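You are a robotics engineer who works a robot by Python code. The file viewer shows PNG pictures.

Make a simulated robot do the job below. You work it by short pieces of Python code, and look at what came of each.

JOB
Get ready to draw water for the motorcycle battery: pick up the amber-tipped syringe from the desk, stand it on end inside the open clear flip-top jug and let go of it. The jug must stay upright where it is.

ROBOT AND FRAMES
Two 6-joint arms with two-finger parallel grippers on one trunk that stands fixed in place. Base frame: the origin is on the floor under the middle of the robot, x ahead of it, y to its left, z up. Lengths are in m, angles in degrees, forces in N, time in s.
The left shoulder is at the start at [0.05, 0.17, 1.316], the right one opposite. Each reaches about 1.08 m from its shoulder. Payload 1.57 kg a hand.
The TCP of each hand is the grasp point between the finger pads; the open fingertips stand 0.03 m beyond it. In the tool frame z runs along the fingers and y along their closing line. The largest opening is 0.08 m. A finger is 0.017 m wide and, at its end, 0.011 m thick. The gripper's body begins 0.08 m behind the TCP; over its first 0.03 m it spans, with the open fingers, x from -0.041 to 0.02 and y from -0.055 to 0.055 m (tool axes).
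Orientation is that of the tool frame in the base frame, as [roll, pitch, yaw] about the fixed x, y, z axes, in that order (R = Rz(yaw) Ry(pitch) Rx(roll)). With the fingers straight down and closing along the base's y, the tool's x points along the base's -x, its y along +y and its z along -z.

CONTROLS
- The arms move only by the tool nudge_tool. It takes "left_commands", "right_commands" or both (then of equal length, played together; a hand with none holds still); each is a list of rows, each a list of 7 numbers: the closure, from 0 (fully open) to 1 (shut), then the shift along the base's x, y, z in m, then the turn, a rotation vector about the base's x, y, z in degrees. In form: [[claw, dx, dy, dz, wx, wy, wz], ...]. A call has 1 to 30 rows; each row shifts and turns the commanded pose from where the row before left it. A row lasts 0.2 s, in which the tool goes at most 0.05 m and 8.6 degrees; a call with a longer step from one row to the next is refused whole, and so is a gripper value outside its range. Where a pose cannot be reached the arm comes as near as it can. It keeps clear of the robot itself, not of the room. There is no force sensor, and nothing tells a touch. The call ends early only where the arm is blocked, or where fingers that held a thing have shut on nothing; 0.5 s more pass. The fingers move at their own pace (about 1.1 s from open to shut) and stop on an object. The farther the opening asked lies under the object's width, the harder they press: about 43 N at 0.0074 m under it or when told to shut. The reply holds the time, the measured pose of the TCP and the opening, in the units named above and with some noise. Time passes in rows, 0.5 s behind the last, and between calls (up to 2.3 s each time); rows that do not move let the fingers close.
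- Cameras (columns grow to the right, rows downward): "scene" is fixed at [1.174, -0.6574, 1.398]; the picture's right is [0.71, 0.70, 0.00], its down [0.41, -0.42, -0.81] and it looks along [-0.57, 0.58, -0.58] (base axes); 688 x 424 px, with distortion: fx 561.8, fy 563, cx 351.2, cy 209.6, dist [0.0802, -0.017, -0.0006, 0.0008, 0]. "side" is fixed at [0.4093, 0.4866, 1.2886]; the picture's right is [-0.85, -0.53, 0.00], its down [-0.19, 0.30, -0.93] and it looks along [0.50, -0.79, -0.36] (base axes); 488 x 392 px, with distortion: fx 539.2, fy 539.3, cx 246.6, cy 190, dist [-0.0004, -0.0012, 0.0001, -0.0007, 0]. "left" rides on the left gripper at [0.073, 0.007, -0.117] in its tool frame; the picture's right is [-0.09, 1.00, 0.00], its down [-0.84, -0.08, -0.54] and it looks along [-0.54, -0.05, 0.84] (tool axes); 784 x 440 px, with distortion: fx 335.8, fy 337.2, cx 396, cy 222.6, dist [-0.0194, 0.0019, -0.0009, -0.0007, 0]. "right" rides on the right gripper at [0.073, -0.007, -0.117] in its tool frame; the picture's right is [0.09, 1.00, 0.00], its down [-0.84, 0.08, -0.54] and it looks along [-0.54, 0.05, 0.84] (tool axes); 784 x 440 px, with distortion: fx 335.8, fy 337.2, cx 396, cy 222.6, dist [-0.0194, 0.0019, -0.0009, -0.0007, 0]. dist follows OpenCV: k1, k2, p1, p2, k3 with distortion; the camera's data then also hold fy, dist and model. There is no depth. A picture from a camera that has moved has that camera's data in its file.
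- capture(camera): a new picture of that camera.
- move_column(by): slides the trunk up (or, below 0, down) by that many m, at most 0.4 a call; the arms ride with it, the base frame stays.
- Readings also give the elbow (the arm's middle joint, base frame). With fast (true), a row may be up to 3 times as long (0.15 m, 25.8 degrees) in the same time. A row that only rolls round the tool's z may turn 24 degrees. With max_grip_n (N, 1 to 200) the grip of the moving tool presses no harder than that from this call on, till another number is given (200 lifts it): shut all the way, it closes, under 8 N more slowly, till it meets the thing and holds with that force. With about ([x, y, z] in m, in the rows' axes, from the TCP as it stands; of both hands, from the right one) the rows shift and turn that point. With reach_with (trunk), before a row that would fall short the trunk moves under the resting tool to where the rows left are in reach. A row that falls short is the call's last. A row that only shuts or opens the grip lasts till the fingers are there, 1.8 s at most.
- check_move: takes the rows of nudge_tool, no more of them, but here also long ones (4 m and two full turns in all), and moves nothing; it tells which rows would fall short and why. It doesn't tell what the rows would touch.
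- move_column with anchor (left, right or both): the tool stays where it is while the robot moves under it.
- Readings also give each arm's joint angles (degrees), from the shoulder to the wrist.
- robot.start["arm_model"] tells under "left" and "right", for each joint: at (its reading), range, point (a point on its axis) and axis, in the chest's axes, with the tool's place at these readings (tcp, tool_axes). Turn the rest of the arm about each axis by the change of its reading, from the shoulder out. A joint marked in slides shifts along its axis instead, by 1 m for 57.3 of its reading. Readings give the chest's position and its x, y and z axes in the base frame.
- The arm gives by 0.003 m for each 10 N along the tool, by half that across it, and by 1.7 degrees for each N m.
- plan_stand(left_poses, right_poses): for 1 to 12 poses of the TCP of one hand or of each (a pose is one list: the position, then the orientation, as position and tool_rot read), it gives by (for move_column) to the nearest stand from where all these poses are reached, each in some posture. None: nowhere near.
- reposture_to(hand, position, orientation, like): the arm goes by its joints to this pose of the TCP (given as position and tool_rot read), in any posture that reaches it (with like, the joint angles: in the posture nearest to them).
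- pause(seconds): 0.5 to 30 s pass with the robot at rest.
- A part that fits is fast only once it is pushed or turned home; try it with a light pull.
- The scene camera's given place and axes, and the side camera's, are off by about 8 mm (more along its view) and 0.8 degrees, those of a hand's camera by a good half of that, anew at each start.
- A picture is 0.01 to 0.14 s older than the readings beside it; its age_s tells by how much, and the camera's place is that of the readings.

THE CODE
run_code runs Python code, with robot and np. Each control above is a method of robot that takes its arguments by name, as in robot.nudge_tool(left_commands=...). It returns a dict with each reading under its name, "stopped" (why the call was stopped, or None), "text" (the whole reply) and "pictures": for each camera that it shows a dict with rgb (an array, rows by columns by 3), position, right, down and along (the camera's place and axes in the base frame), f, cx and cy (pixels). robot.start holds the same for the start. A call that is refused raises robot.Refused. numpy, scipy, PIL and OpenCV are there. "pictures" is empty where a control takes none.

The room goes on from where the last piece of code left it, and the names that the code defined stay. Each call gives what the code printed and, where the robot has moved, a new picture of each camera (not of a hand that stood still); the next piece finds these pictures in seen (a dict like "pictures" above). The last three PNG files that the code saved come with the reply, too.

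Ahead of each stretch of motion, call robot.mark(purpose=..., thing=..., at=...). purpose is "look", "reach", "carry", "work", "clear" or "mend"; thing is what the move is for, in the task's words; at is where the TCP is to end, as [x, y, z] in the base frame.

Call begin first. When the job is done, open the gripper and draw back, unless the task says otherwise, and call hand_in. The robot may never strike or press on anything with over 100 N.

Request:
begin()

```text
The code runs in /workdir/runs/start0.
time: 0.0
left_position: [0.7937, 0.1687, 1.0953]
left_tool_rot: [-180.0, 0.1, 180.0]
left_width: 0.0797
left_joint angles: [0.0, 0.0, 11.6, 7.9, 0.0, -89.8, 0.0]
left_elbow: [0.6913, 0.1721, 1.3168]
right_position: [0.6604, -0.4337, 1.0953]
right_tool_rot: [180.0, 0.0, 179.9]
right_width: 0.0802
right_joint angles: [23.3, 0.0, 6.6, 8.5, 0.0, -90.0, -23.3]
right_elbow: [0.5692, -0.391, 1.319]
trunk travel left (down, up): [-0.821, 0.149]
chest position: [0.0008, -0.0009, 1.3159]
chest axes: [[1.0, -0.0002, -0.0008], [0.0002, 1.0, 0.0004], [0.0008, -0.0004, 1.0]]
at 0 s; pictures: scene, right, left, side
```

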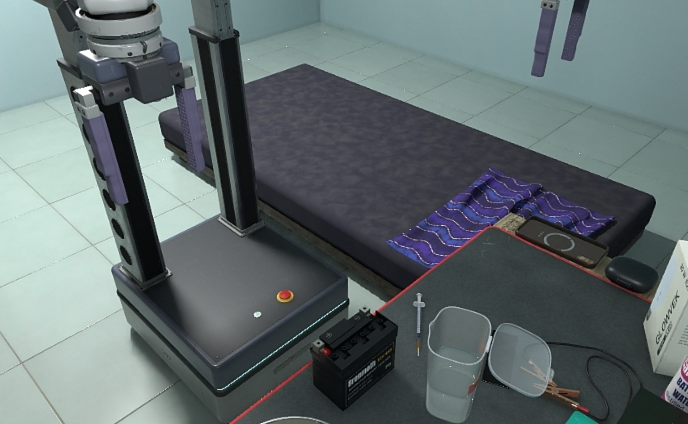

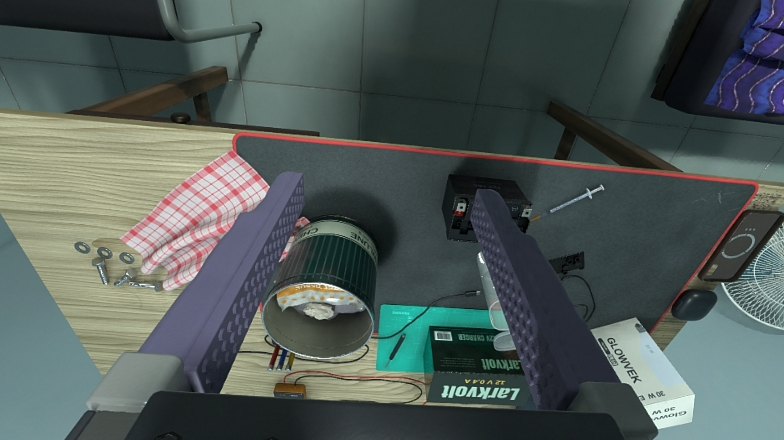

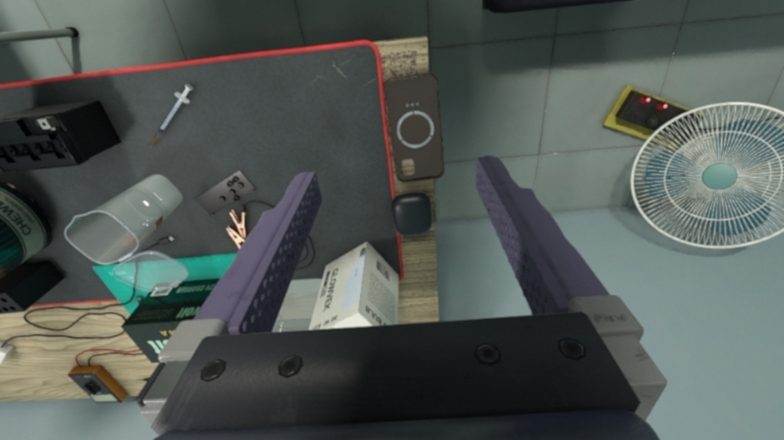

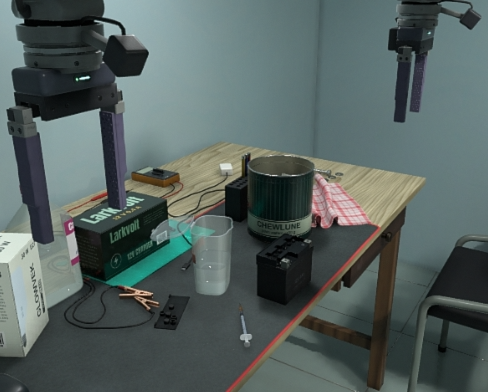

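```python
import cv2, json
from PIL import Image
S=robot.start
print(S.keys())
for k,p in S['pictures'].items():
    print(k,{a:(b if a!='rgb' else b.shape) for a,b in p.items()})
print(json.dumps(S['arm_model'],default=str))
def crop(p,box,s,name):
    im=Image.fromarray(p['rgb']).crop(box); im=im.resize((im.width*s,im.height*s),Image.BICUBIC); im.save(name)
P0=S['pictures']
crop(P0['scene'],(390,270,590,424),6,'a.png')
crop(P0['side'],(140,195,290,365),6,'b.png')
crop(P0['left'],(50,60,260,310),5,'c.png')
```

```text
dict_keys(['stopped', 'text', 'time', 'left_position', 'left_tool_rot', 'left_width', 'left_joint angles', 'left_elbow', 'right_position', 'right_tool_rot', 'right_width', 'right_joint angles', 'right_elbow', 'trunk travel left (down, up)', 'chest position', 'chest axes', 'pictures', 'arm_model'])
scene {'position': array([ 1.174 , -0.6574,  1.398 ]), 'right': array([0.7139, 0.7002, 0.    ]), 'down': array([ 0.4078, -0.4158, -0.8129]), 'along': array([-0.5692,  0.5803, -0.5824]), 'f': 561.8, 'cx': 351.2, 'cy': 209.6, 'fy': 563.0, 'dist': array([ 0.0802, -0.017 , -0.0006,  0.0008,  0.    ]), 'model': 'radial', 'age_s': 0.047, 'rgb': (424, 688, 3)}
right {'position': array([ 0.5872, -0.4405,  1.2123]), 'right': array([-9.160e-02,  9.958e-01, -8.000e-04]), 'down': array([0.8366, 0.0773, 0.5422]), 'along': array([ 0.5401,  0.049 , -0.8402]), 'f': 335.8, 'cx': 396.0, 'cy': 222.6, 'fy': 337.2, 'dist': array([-0.0194,  0.0019, -0.0009, -0.0007,  0.    ]), 'model': 'radial', 'age_s': 0.016, 'rgb': (440, 784, 3)}
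left {'position': array([0.72  , 0.1775, 1.213 ]), 'right': array([9.120e-02, 9.958e-01, 1.000e-04]), 'down': array([ 0.8358, -0.0766,  0.5436]), 'along': array([ 0.5414, -0.0495, -0.8393]), 'f': 335.8, 'cx': 396.0, 'cy': 222.6, 'fy': 337.2, 'dist': array([-0.0194,  0.0019, -0.0009, -0.0007,  0.    ]), 'model': 'radial', 'age_s': 0.039, 'rgb': (440, 784, 3)}
side {'position': array([0.4093, 0.4866, 1.2886]), 'right': array([-0.846 , -0.5332,  0.    ]), 'down': array([-0.192 ,  0.3046, -0.9329]), 'along': array([ 0.4975, -0.7892, -0.36  ]), 'f': 539.2, 'cx': 246.6, 'cy': 190.0, 'fy': 539.3, 'dist': array([-0.0004, -0.0012,  0.0001, -0.0007,  0.    ]), 'model': 'radial', 'age_s': 0.016, 'rgb': (392, 488, 3)}
{"left": {"at": [0.0, 0.0, 11.65, 7.94, -0.02, -89.82, 0.0], "range": [[-107.0, 107.0], [0.0, 0.0], [0.0, 14.0], [0.0, 14.0], [-164.0, 164.0], [-115.0, 115.0], [-172.0, 172.0]], "point": [[0.0491, 0.1704, -0.1093], [0.049, 0.1705, 0.0007], [0.5323, 0.1705, 0.001], [0.6909, 0.1705, 0.0012], [0.6909, 0.1705, 0.0012], [0.7909, 0.1704, 0.0012], [0.7911, 0.1704, -0.0638]], "axis": [[-0.0008, 0.0004, 1.0], [0.0, 0.0, 0.0], [1.0, 0.0, 0.0008], [1.0, 0.0, 0.0008], [-1.0, 0.0, -0.0008], [0.0, -1.0, 0.0001], [-0.0039, 0.0001, 1.0]], "slides": [false, false, true, true, false, false, false], "tcp": [0.7918, 0.1704, -0.2188], "tool_axes": [[-1.0, 0.0001, -0.0039], [0.0001, 1.0, -0.0001], [0.0039, -0.0001, -1.0]]}, "right": {"at": [23.32, 0.0, 6.65, 8.46, -0.05, -89.99, -23.3], "range": [[-107.0, 107.0], [0.0, 0.0], [0.0, 14.0], [0.0, 14.0], [-164.0, 164.0], [-115.0, 115.0], [-172.0, 172.0]], "point": [[0.0491, -0.1696, -0.1092], [0.049, -0.1695, 0.0008], [0.4127, -0.3263, 0.0011], [0.5666, -0.3926, 0.0013], [0.5666, -0.3926, 0.0013], [0.6584, -0.4322, 0.0014], [0.6585, -0.4323, -0.0636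]], "axis": [[0.0008, -0.0004, -1.0], [0.0, 0.0, 0.0], [0.9183, -0.3959, 0.0009], [0.9183, -0.3959, 0.0009], [0.9183, -0.3959, 0.0009], [-0.3959, -0.9183, 0.0008], [0.0006, -0.0012, -1.0]], "slides": [false, false, true, true, false, false, false], "tcp": [0.6585, -0.4325, -0.2187], "tool_axes": [[-1.0, 0.0004, -0.0006], [0.0004, 1.0, -0.0012], [0.0006, -0.0012, -1.0]]}}
at 0 s; pictures: a.png, b.png, c.png
```

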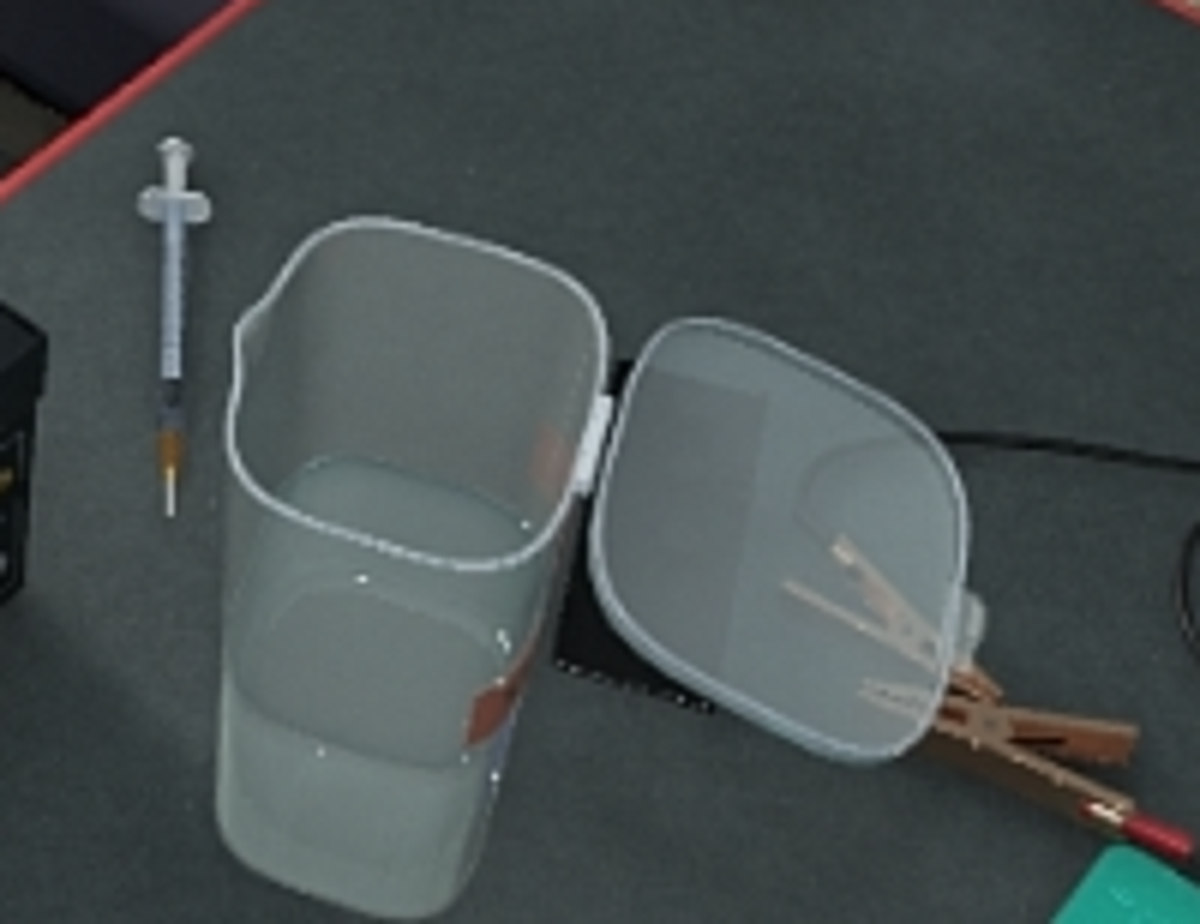

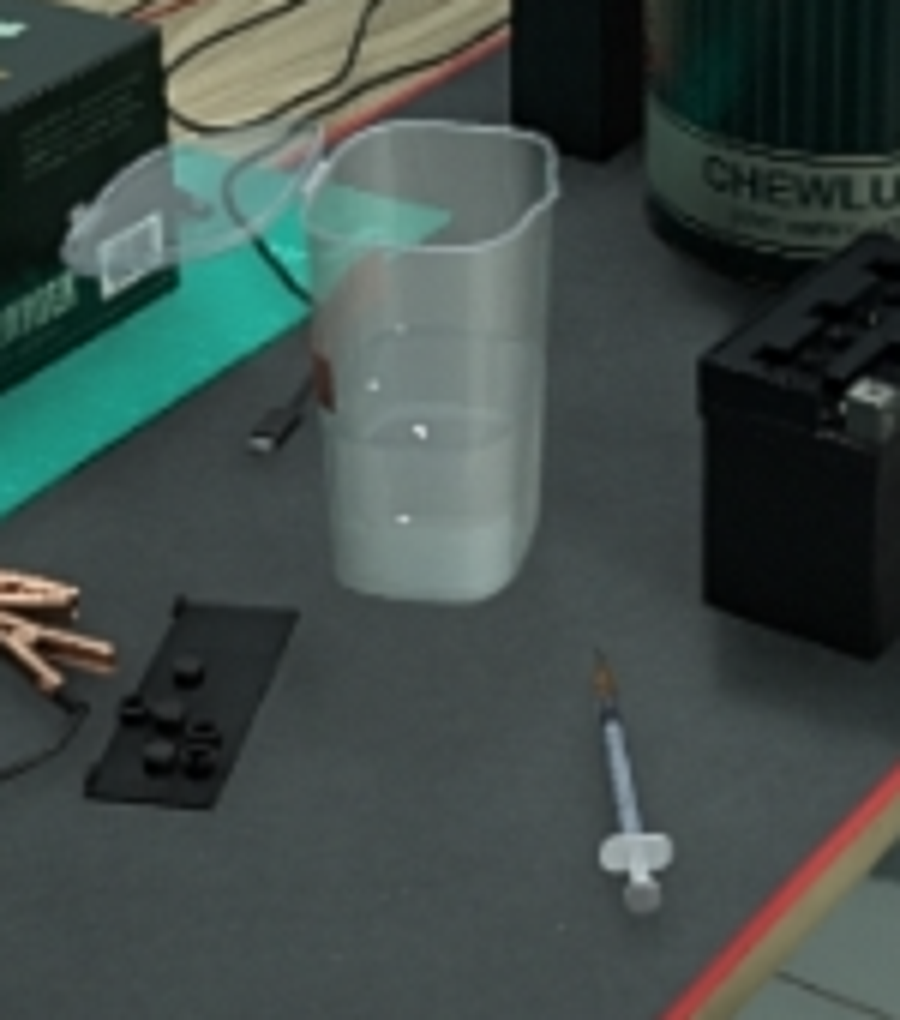

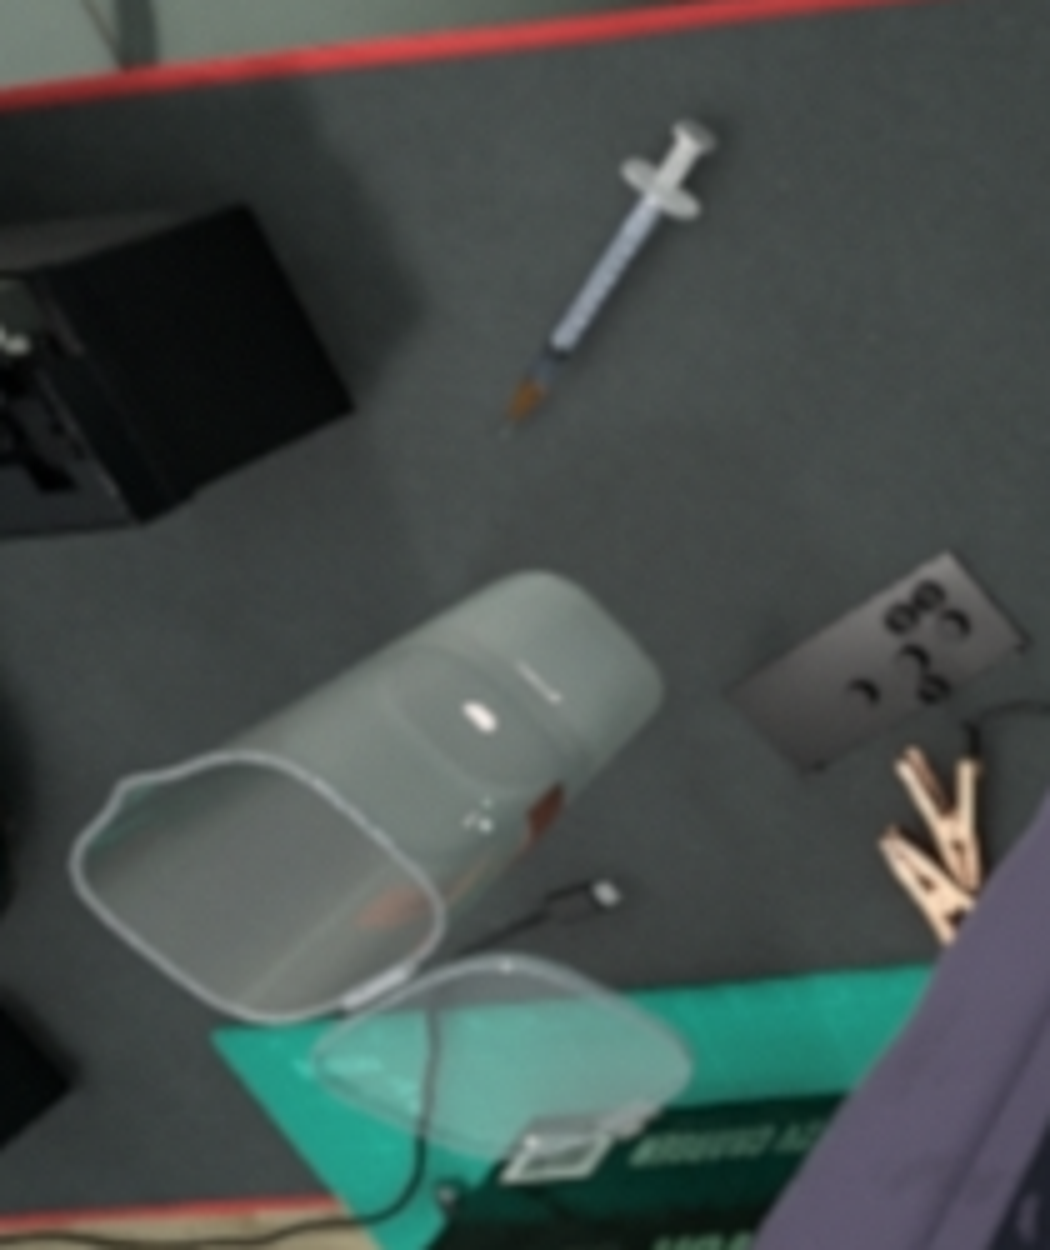

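```python
crop(P0['right'],(440,160,630,360),6,'a.png')
def ray(p,uv):
    K=np.array([[p['f'],0,p['cx']],[0,p['fy'],p['cy']],[0,0,1.]])
    x,y=cv2.undistortPoints(np.array([[uv]],float),K,np.array(p['dist'],float))[0,0]
    d=x*p['right']+y*p['down']+p['along']
    return np.array(p['position'],float),d/np.linalg.norm(d)
def proj(p,X):
    X=np.atleast_2d(X)-p['position']
    c=np.c_[X@p['right'],X@p['down'],X@p['along']]
    K=np.array([[p['f'],0,p['cx']],[0,p['fy'],p['cy']],[0,0,1.]])
    return cv2.projectPoints(c,np.zeros(3),np.zeros(3),K,np.array(p['dist'],float))[0][:,0]
def tri(obs):
    A=np.zeros((3,3));b=np.zeros(3)
    rs=[ray(p,uv) for p,uv in obs]
    for o,d in rs:
        M=np.eye(3)-np.outer(d,d);A+=M;b+=M@o
    X=np.linalg.solve(A,b)
    return X,[np.linalg.norm(np.cross(X-o,d)).round(4) for o,d in rs]
def onz(p,uv,z):
    o,d=ray(p,uv);return o+d*(z-o[2])/d[2]
sc=lambda x,y:(390+(x+.5)/6-.5,270+(y+.5)/6-.5)
sd=lambda x,y:(140+(x+.5)/6-.5,195+(y+.5)/6-.5)
lf=lambda x,y:(50+(x+.5)/5-.5,60+(y+.5)/5-.5)
np.set_printoptions(precision=4,suppress=True)
F={'thumb':(sc(175,147),sd(642,893),lf(694,136)),'flange':(sc(174,205),sd(636,853),lf(660,188)),'amber':(sc(171,447),sd(604,684),lf(526,399)),'hinge':(sc(592,445),sd(316,185),lf(380,988)),'spout':(sc(238,328),sd(556,193),lf(122,786))}
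for k,v in F.items():
    print(k,tri(list(zip([P0['scene'],P0['side'],P0['left']],v))))
```

```text
thumb (array([ 0.7849, -0.1052,  0.7541]), [np.float64(0.0023), np.float64(0.0058), np.float64(0.0054)])
flange (array([ 0.797 , -0.121 ,  0.7521]), [np.float64(0.0024), np.float64(0.0058), np.float64(0.0054)])
amber (array([ 0.8487, -0.1855,  0.751 ]), [np.float64(0.0016), np.float64(0.0056), np.float64(0.0052)])
hinge (array([ 0.9679, -0.212 ,  0.8698]), [np.float64(0.0013), np.float64(0.0064), np.float64(0.0062)])
spout (array([ 0.8997, -0.2398,  0.8729]), [np.float64(0.0016), np.float64(0.0067), np.float64(0.0063)])
at 0 s; pictures: a.png
```

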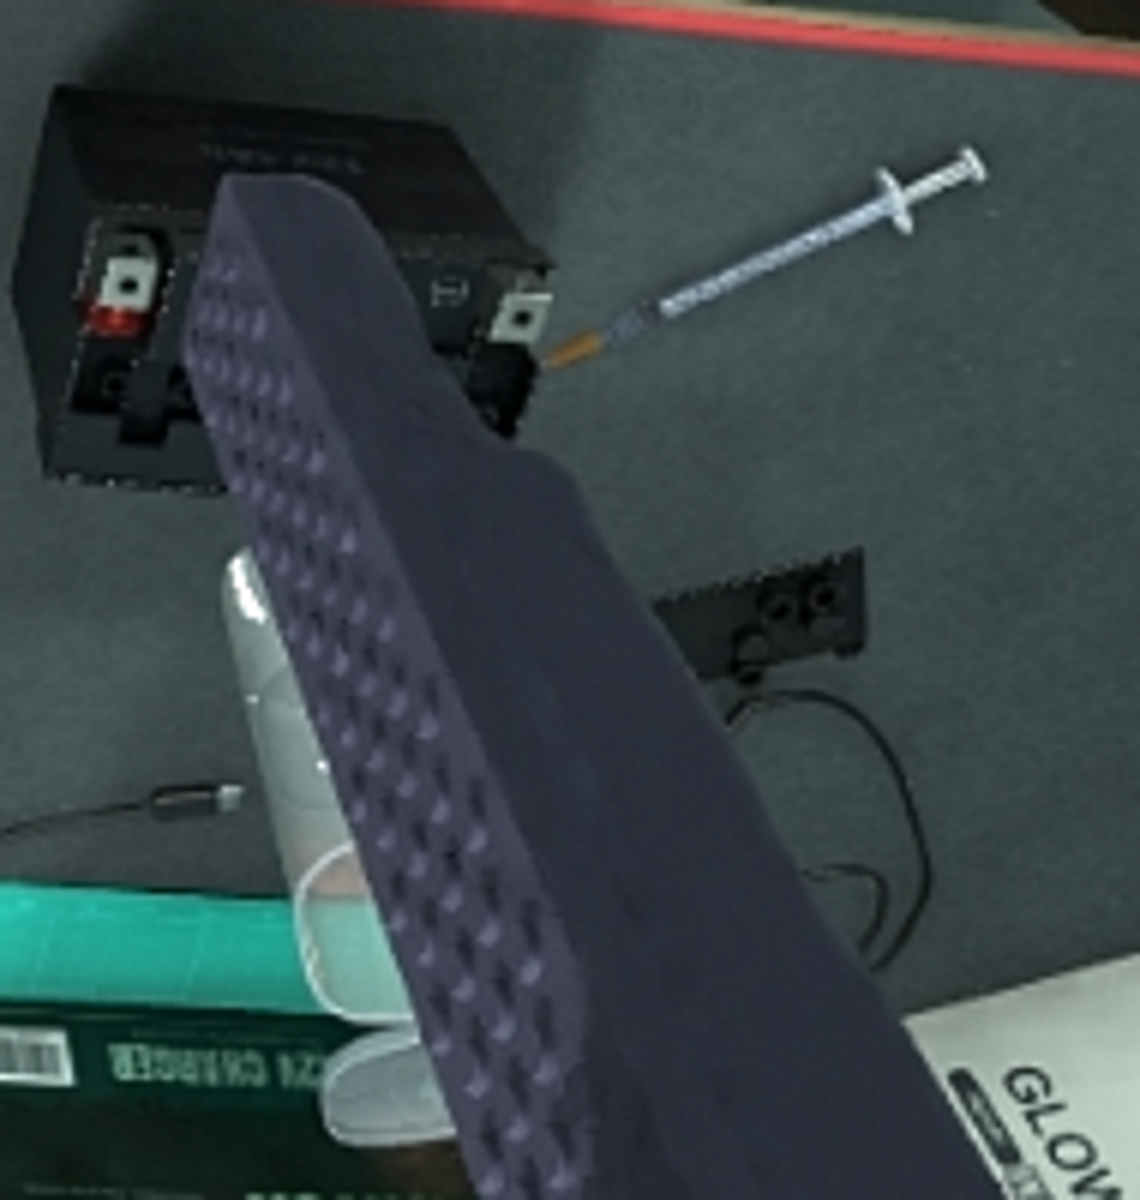

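```python
rt=lambda x,y:(440+(x+.5)/6-.5,160+(y+.5)/6-.5)
R_={'thumb':rt(974,165),'flange':rt(896,201),'amber':rt(577,350)}
for k,v in R_.items():
    print(k,tri([(P0['left'],F[k][2]),(P0['right'],v)]))
    print(k,tri(list(zip([P0['scene'],P0['side'],P0['left'],P0['right']],F[k]+(v,)))))
crop(P0['scene'],(0,0,688,424),2,'a.png')
crop(P0['side'],(0,0,488,392),3,'b.png')
crop(P0['left'],(0,0,784,440),2,'c.png')
```

```text
thumb (array([ 0.7868, -0.1026,  0.7504]), [np.float64(0.0034), np.float64(0.0034)])
thumb (array([ 0.7859, -0.1057,  0.7544]), [np.float64(0.0016), np.float64(0.0053), np.float64(0.0063), np.float64(0.0025)])
flange (array([ 0.7989, -0.1181,  0.7494]), [np.float64(0.0036), np.float64(0.0036)])
flange (array([ 0.7981, -0.1212,  0.7528]), [np.float64(0.002), np.float64(0.0054), np.float64(0.0063), np.float64(0.0028)])
amber (array([ 0.8524, -0.1852,  0.7457]), [np.float64(0.0041), np.float64(0.0041)])
amber (array([ 0.8503, -0.1869,  0.7511]), [np.float64(0.0004), np.float64(0.0048), np.float64(0.0067), np.float64(0.0036)])
at 0 s; pictures: a.png, b.png, c.png
```

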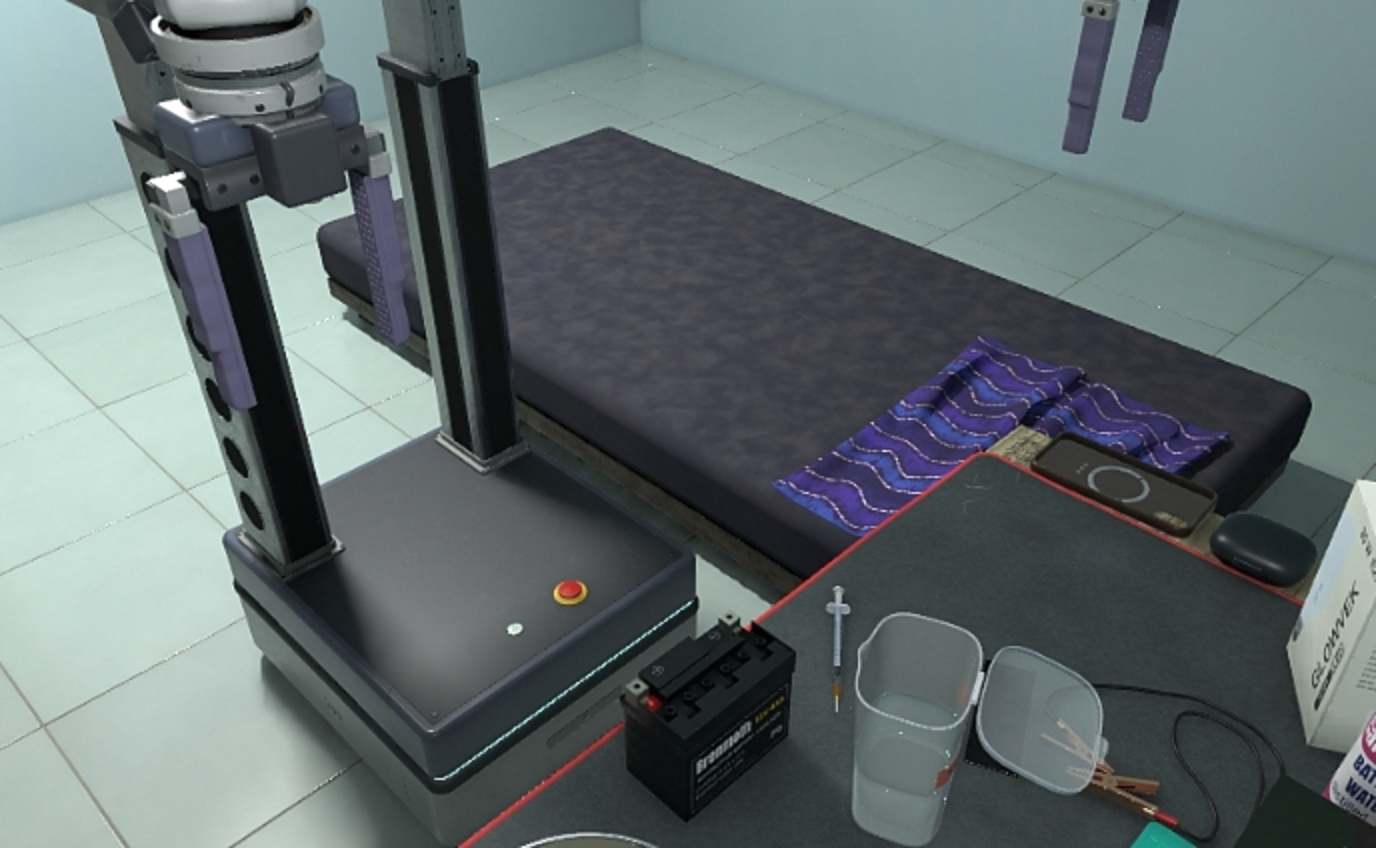

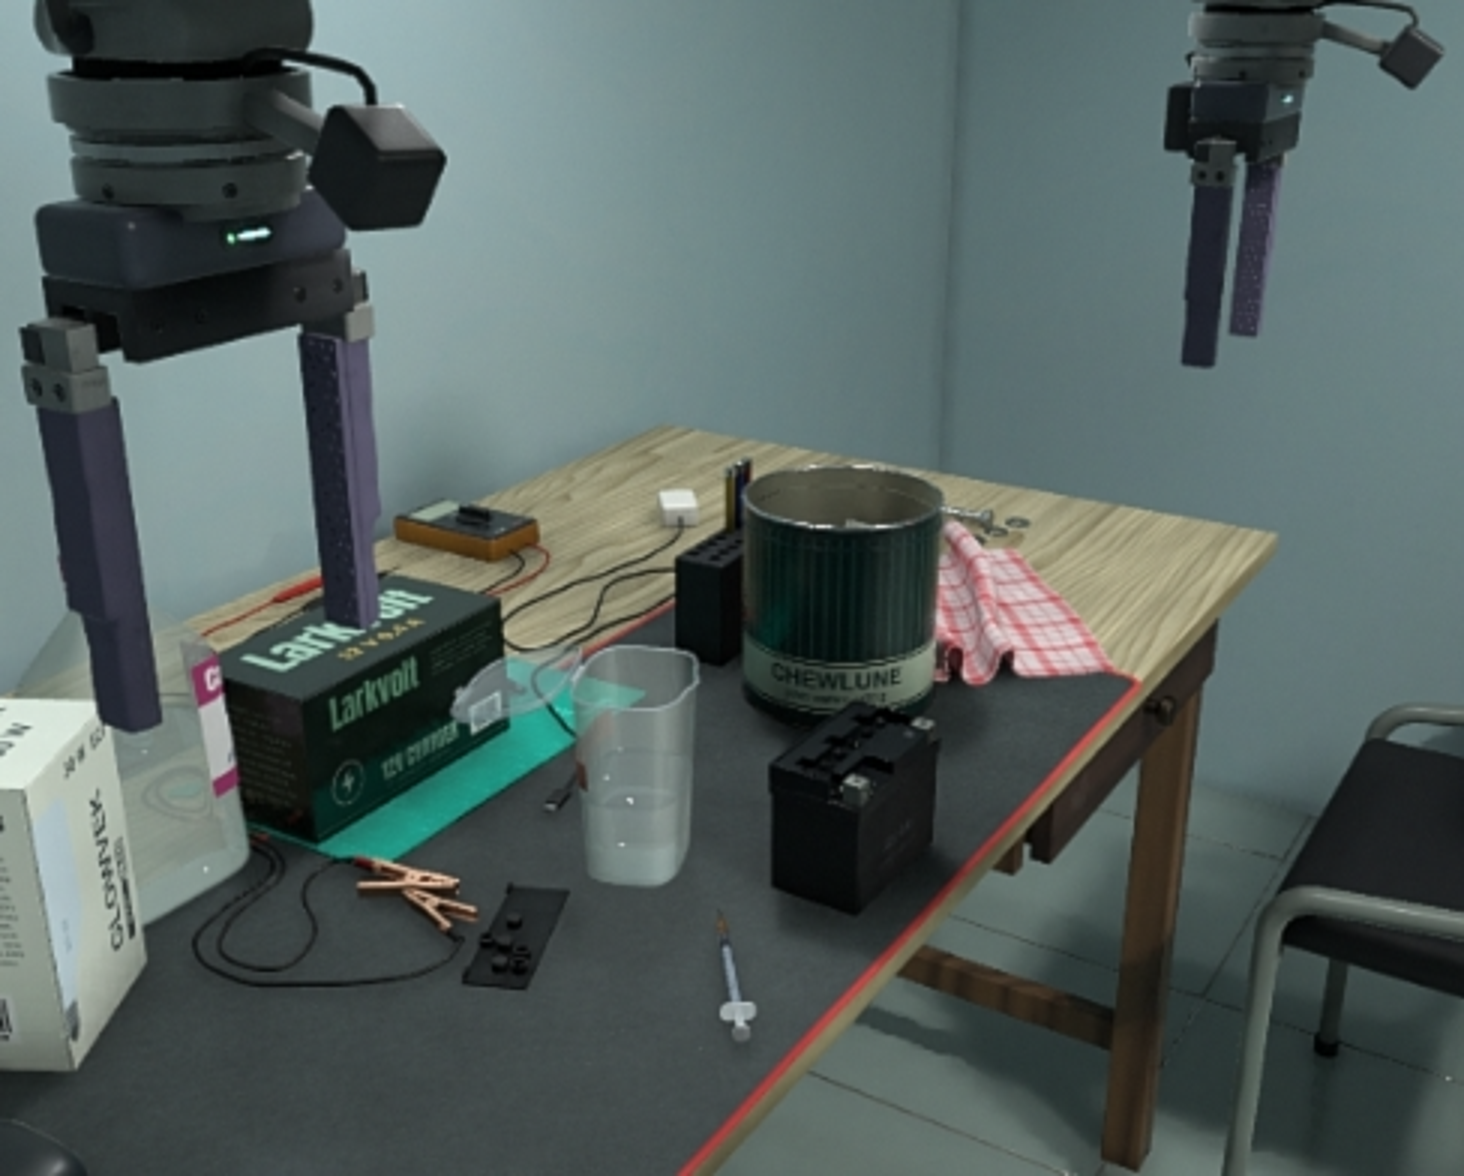

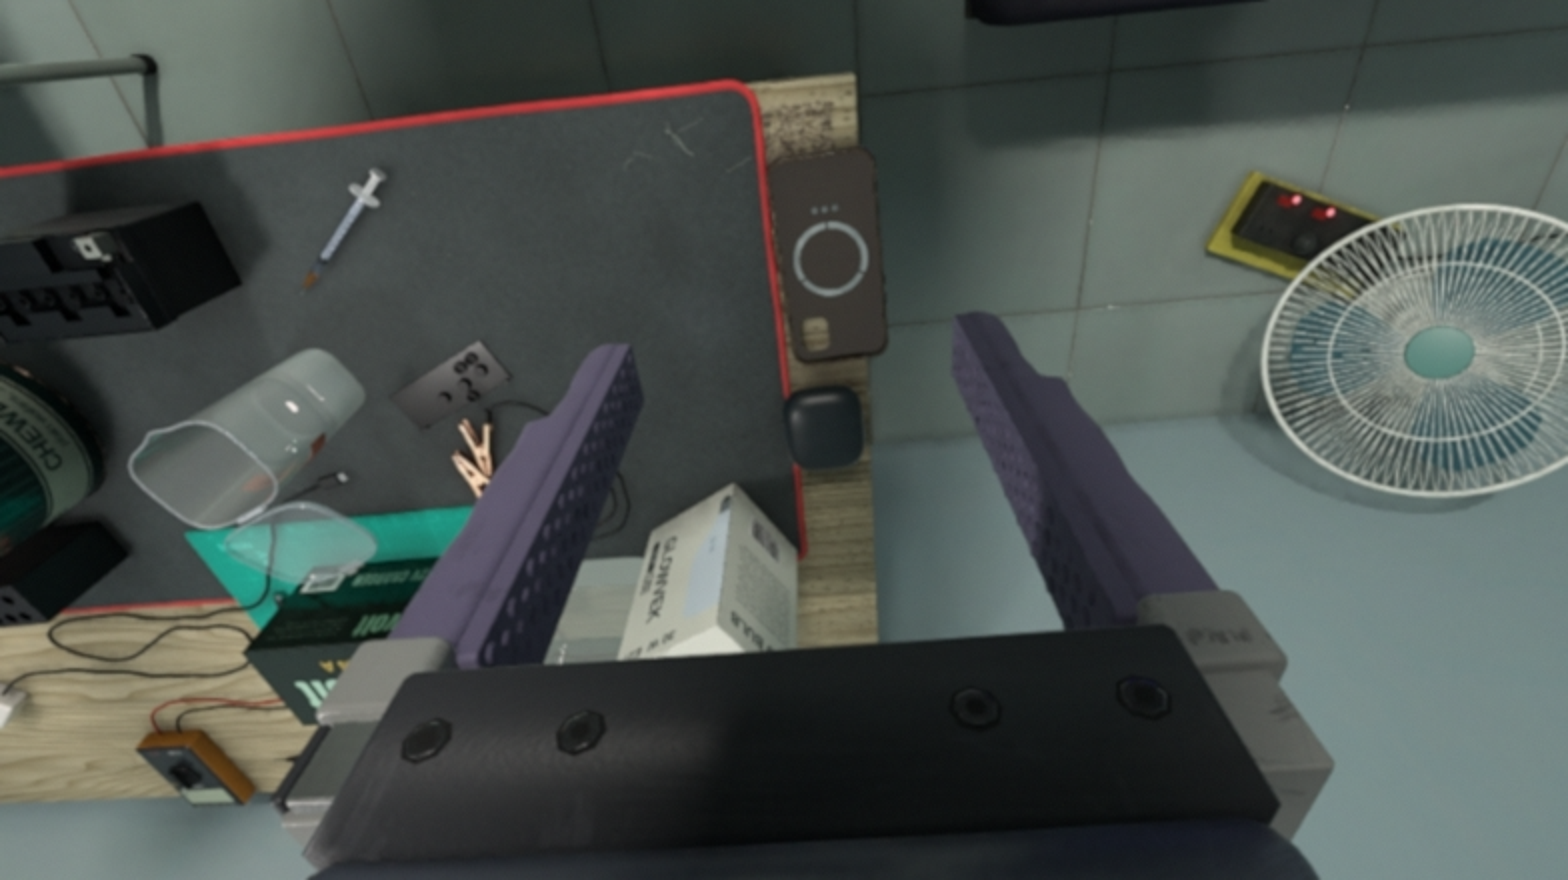

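```python
from scipy.spatial.transform import Rotation as Rot
for rows in ([[0,0,0,-0.03,0,0,0]],[[0,0,0,-0.1,0,0,0]],[[0,0,0,-0.3,0,0,0]]):
    print(robot.check_move(left_commands=rows)['text'])
    print('--')
print(robot.check_move(right_commands=[[0,0.1,0.3,-0.3,0,0,0]])['text'])
crop(P0['right'],(0,0,784,440),2,'a.png')
crop(P0['side'],(0,90,150,260),7,'b.png')
```

```text
left hand would fall short: row 1 (row 1: the arm can't take that pose from this posture; short by 0.03 m and 0.0 degrees; no clear posture reaches the last pose from here; with reach_with the robot looks for a place from which the rows are in reach)
--
left hand would fall short: row 1 (row 1: the arm can't take that pose from this posture; short by 0.099 m and 0.0 degrees; the last pose is in reach with the trunk moved by -0.1 m; with reach_with the robot looks for a place from which the rows are in reach)
--
left hand would fall short: row 1 (row 1: the arm can't take that pose from this posture; short by 0.299 m and 0.0 degrees; the last pose is in reach with the trunk moved by -0.3 m; with reach_with the robot looks for a place from which the rows are in reach)
--
right hand would fall short: row 1 (row 1: the arm can't take that pose from this posture; short by 0.435 m and 0.0 degrees; the last pose is in reach with the trunk moved by -0.3 m; with reach_with the robot looks for a place from which the rows are in reach)
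at 0 s; pictures: scene, side, a.png, b.png
```

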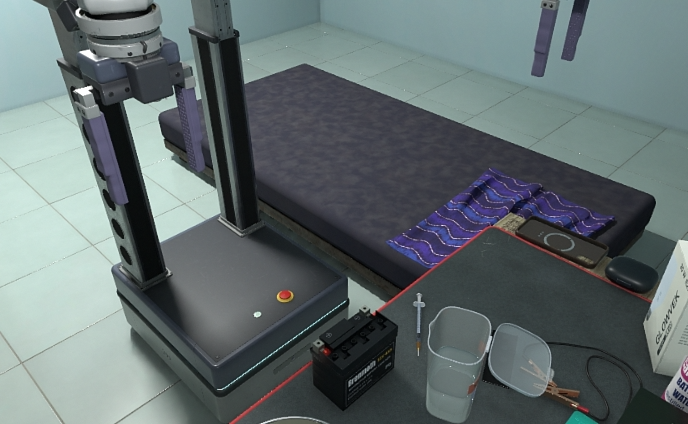

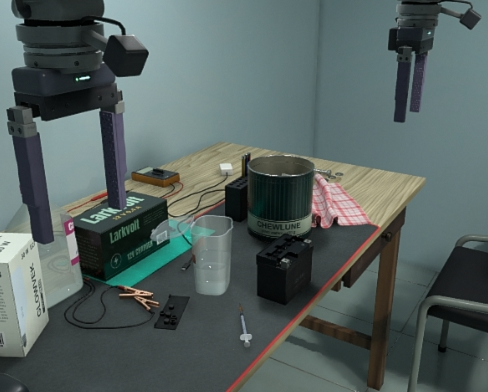

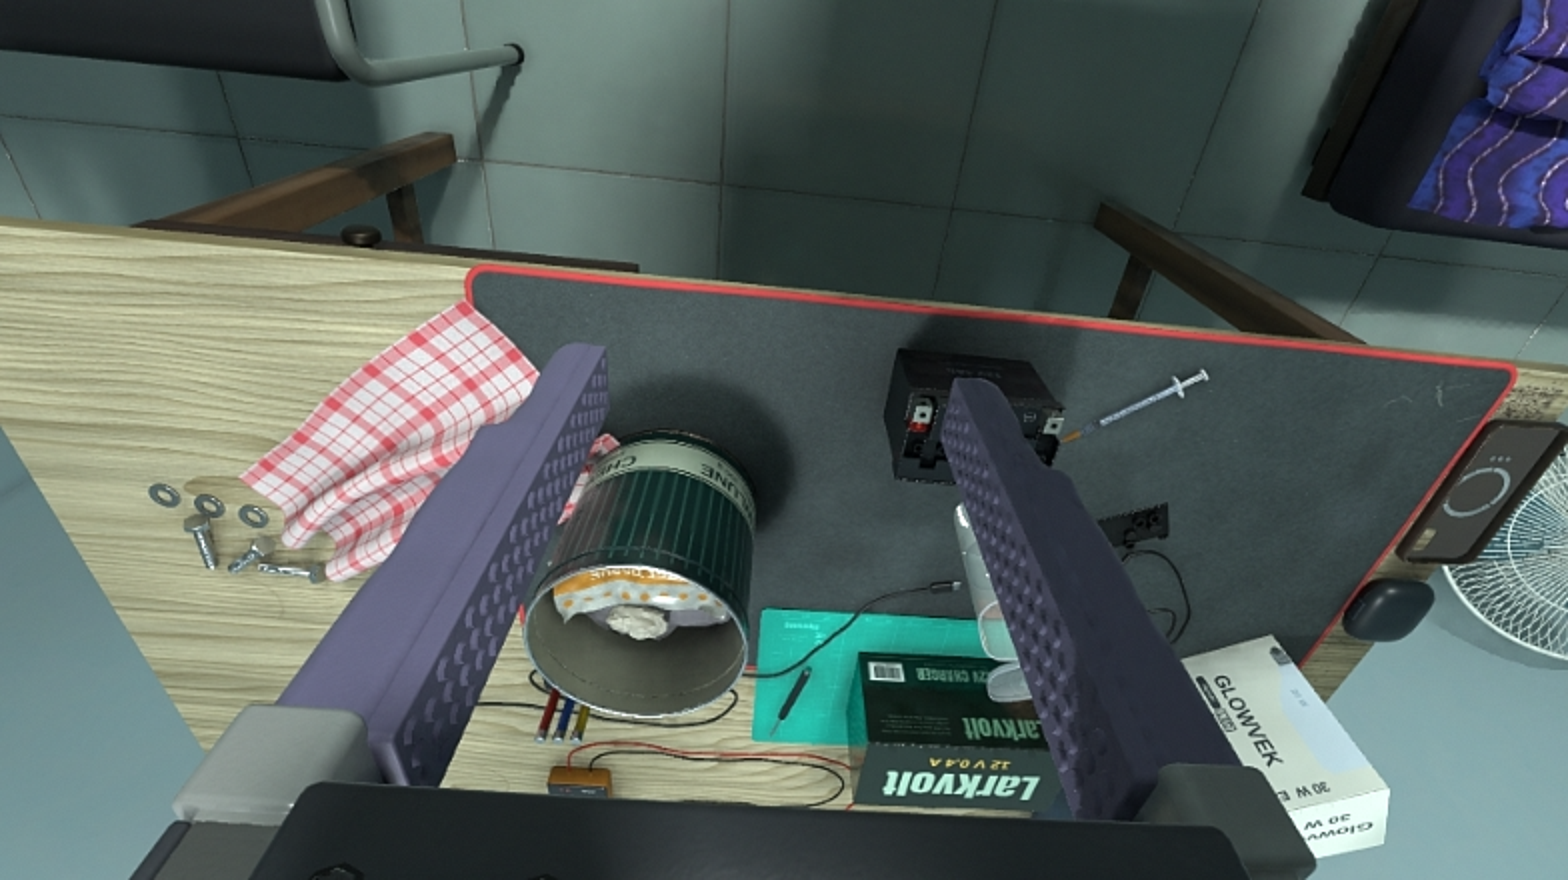

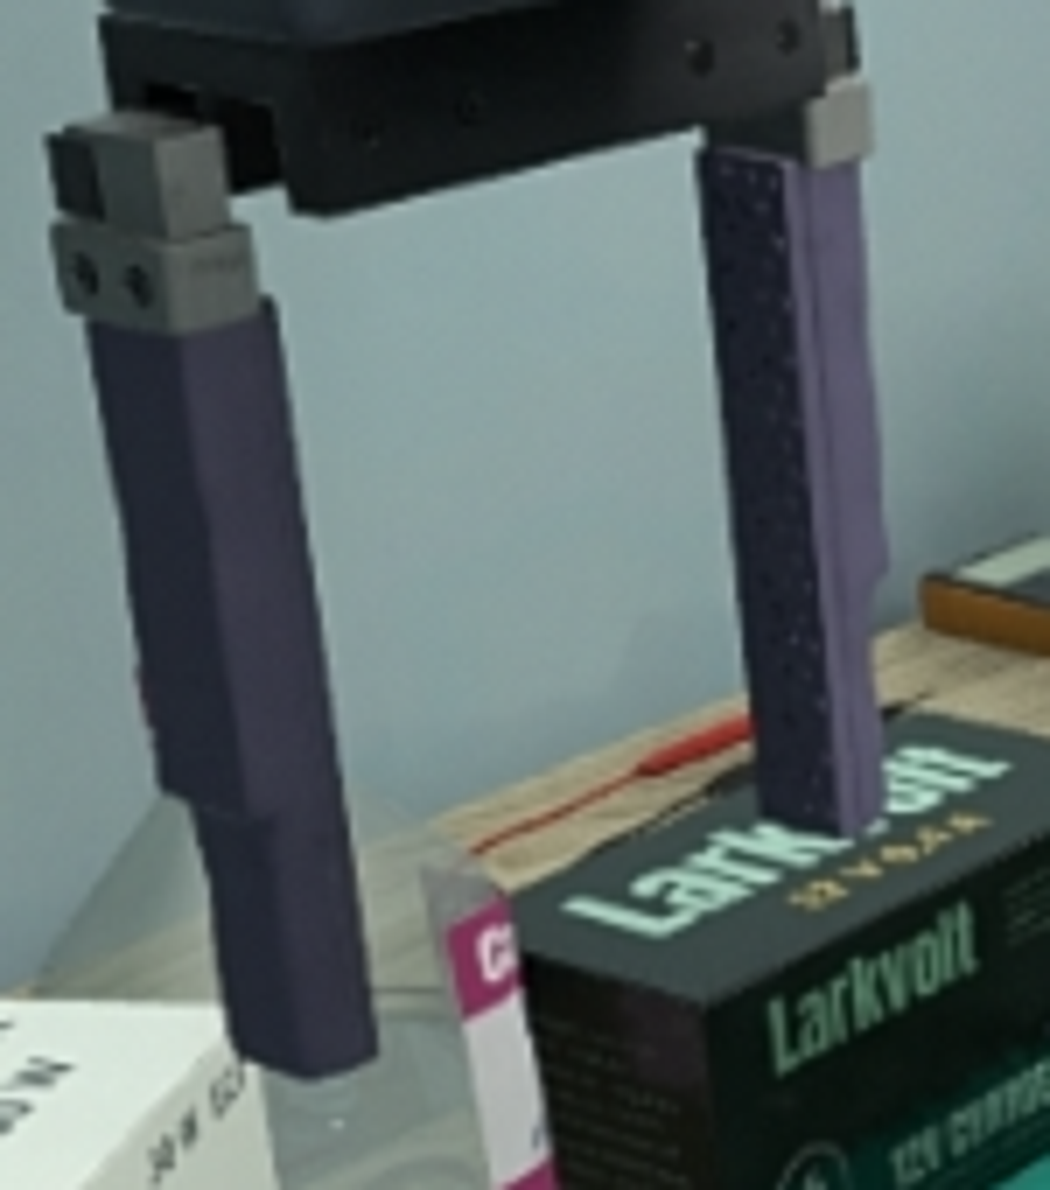

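```python
from PIL import ImageDraw
def k(x,y,s): return ((x+.5)/s-.5,(y+.5)/s-.5)
L={}
for n in F:
    L[n]=dict(zip(['scene','side','left'],F[n]))
    if n in R_: L[n]['right']=R_[n]
L['stop']={'scene':sc(172,378),'side':sd(612,722),'left':lf(560,346),'right':rt(664,309)}
L['neg']={'scene':k(728,621,2),'side':sd(871,392),'left':k(91,246,2),'right':rt(522,317)}
L['pos']={'scene':k(637,687,2),'side':k(924,721,3),'right':rt(128,285)}
L['ring']={'scene':k(1119,485,2),'left':k(830,259,2),'right':k(1477,492,2)}
L['tcorner']={'scene':k(1019,426,2),'left':k(855,73,2)}
L['teal']={'side':sd(455,213),'left':lf(212,1035),'right':k(762,608,2)}
L['usb']={'side':sd(260,442),'left':lf(606,892),'right':rt(229,797)}
L['strip']={'side':sd(214,809),'left':lf(947,551),'right':rt(864,547)}
L['barc']={'side':sd(132,256),'left':lf(557,1157),'right':k(885,671,2)}
L['bulb']={'scene':k(1307,744,2),'side':k(146,960,3),'left':k(734,484,2),'right':k(1271,635,2)}
def sheet(items,name,r=12,s=8,cols=7):
    n=len(items);W=(2*r)*s
    im=Image.new('RGB',(cols*W,((n+cols-1)//cols)*W))
    for i,(lab,p,uv) in enumerate(items):
        M=np.array([[1/s,0,uv[0]-r],[0,1/s,uv[1]-r]])
        a=cv2.warpAffine(p['rgb'],M,(W,W),flags=cv2.INTER_CUBIC|cv2.WARP_INVERSE_MAP)
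        a=(255*(a/255.)**0.7).astype(np.uint8)
        t=Image.fromarray(a);d=ImageDraw.Draw(t);c=r*s
        d.line([c-14,c,c-4,c],fill='red');d.line([c+4,c,c+14,c],fill='red');d.line([c,c-14,c,c-4],fill='red');d.line([c,c+4,c,c+14],fill='red')
        d.text((3,3),lab,fill='yellow');d.rectangle([0,0,W-1,W-1],outline='black')
        im.paste(t,((i%cols)*W,(i//cols)*W))
    im.save(name)
sheet([(n+' '+c,P0[c],uv) for n in L for c,uv in L[n].items()],'a.png')
def pose(r,h): return np.array(r[h+'_position']),Rot.from_euler('xyz',r[h+'_tool_rot'],degrees=True).as_matrix()
def fingerlines(r,h):
    p,R=pose(r,h);w=r[h+'_width']/2;out=[]
    for s in(1,-1):
        c=[np.array([x,s*y,0.03]) for x,y in[(-.0085,w),(.0085,w),(.0085,w+.011),(-.0085,w+.011)]]
        for i in range(4):
            out.append((p+R@c[i],p+R@c[(i+1)%4]));out.append((p+R@c[i],p+R@(c[i]-[0,0,.03])))
    return out
def overlay(p,box,s,lines,gam=0.7):
    im=Image.fromarray((255*(p['rgb']/255.)**gam).astype(np.uint8)).crop(box); im=im.resize((im.width*s,im.height*s),Image.BICUBIC)
    d=ImageDraw.Draw(im)
    for ln in lines:
        q=(proj(p,np.array(ln))-box[:2]+.5)*s-.5
        d.line([tuple(a) for a in q],fill='red')
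    return im
def hcat(ims,name):
    im=Image.new('RGB',(sum(i.width for i in ims),max(i.height for i in ims)));x=0
    for i in ims: im.paste(i,(x,0));x+=i.width
    if name: im.save(name)
    return im
def vcat(ims,name):
    im=Image.new('RGB',(max(i.width for i in ims),sum(i.height for i in ims)));x=0
    for i in ims: im.paste(i,(0,x));x+=i.height
    im.save(name)
fl=fingerlines(S,'left');fr=fingerlines(S,'right')
vcat([hcat([overlay(P0['scene'],(95,140,225,220),7,fr),overlay(P0['scene'],(520,30,590,90),7,fl)],None),hcat([overlay(P0['side'],(15,170,145,260),7,fl),overlay(P0['side'],(380,80,450,140),7,fr)],None)],'b.png')
vcat([overlay(P0['left'],(250,140,550,240),5,fl),overlay(P0['right'],(240,150,540,250),5,fr)],'c.png')
```

```text
at 0 s; pictures: a.png, b.png, c.png
```

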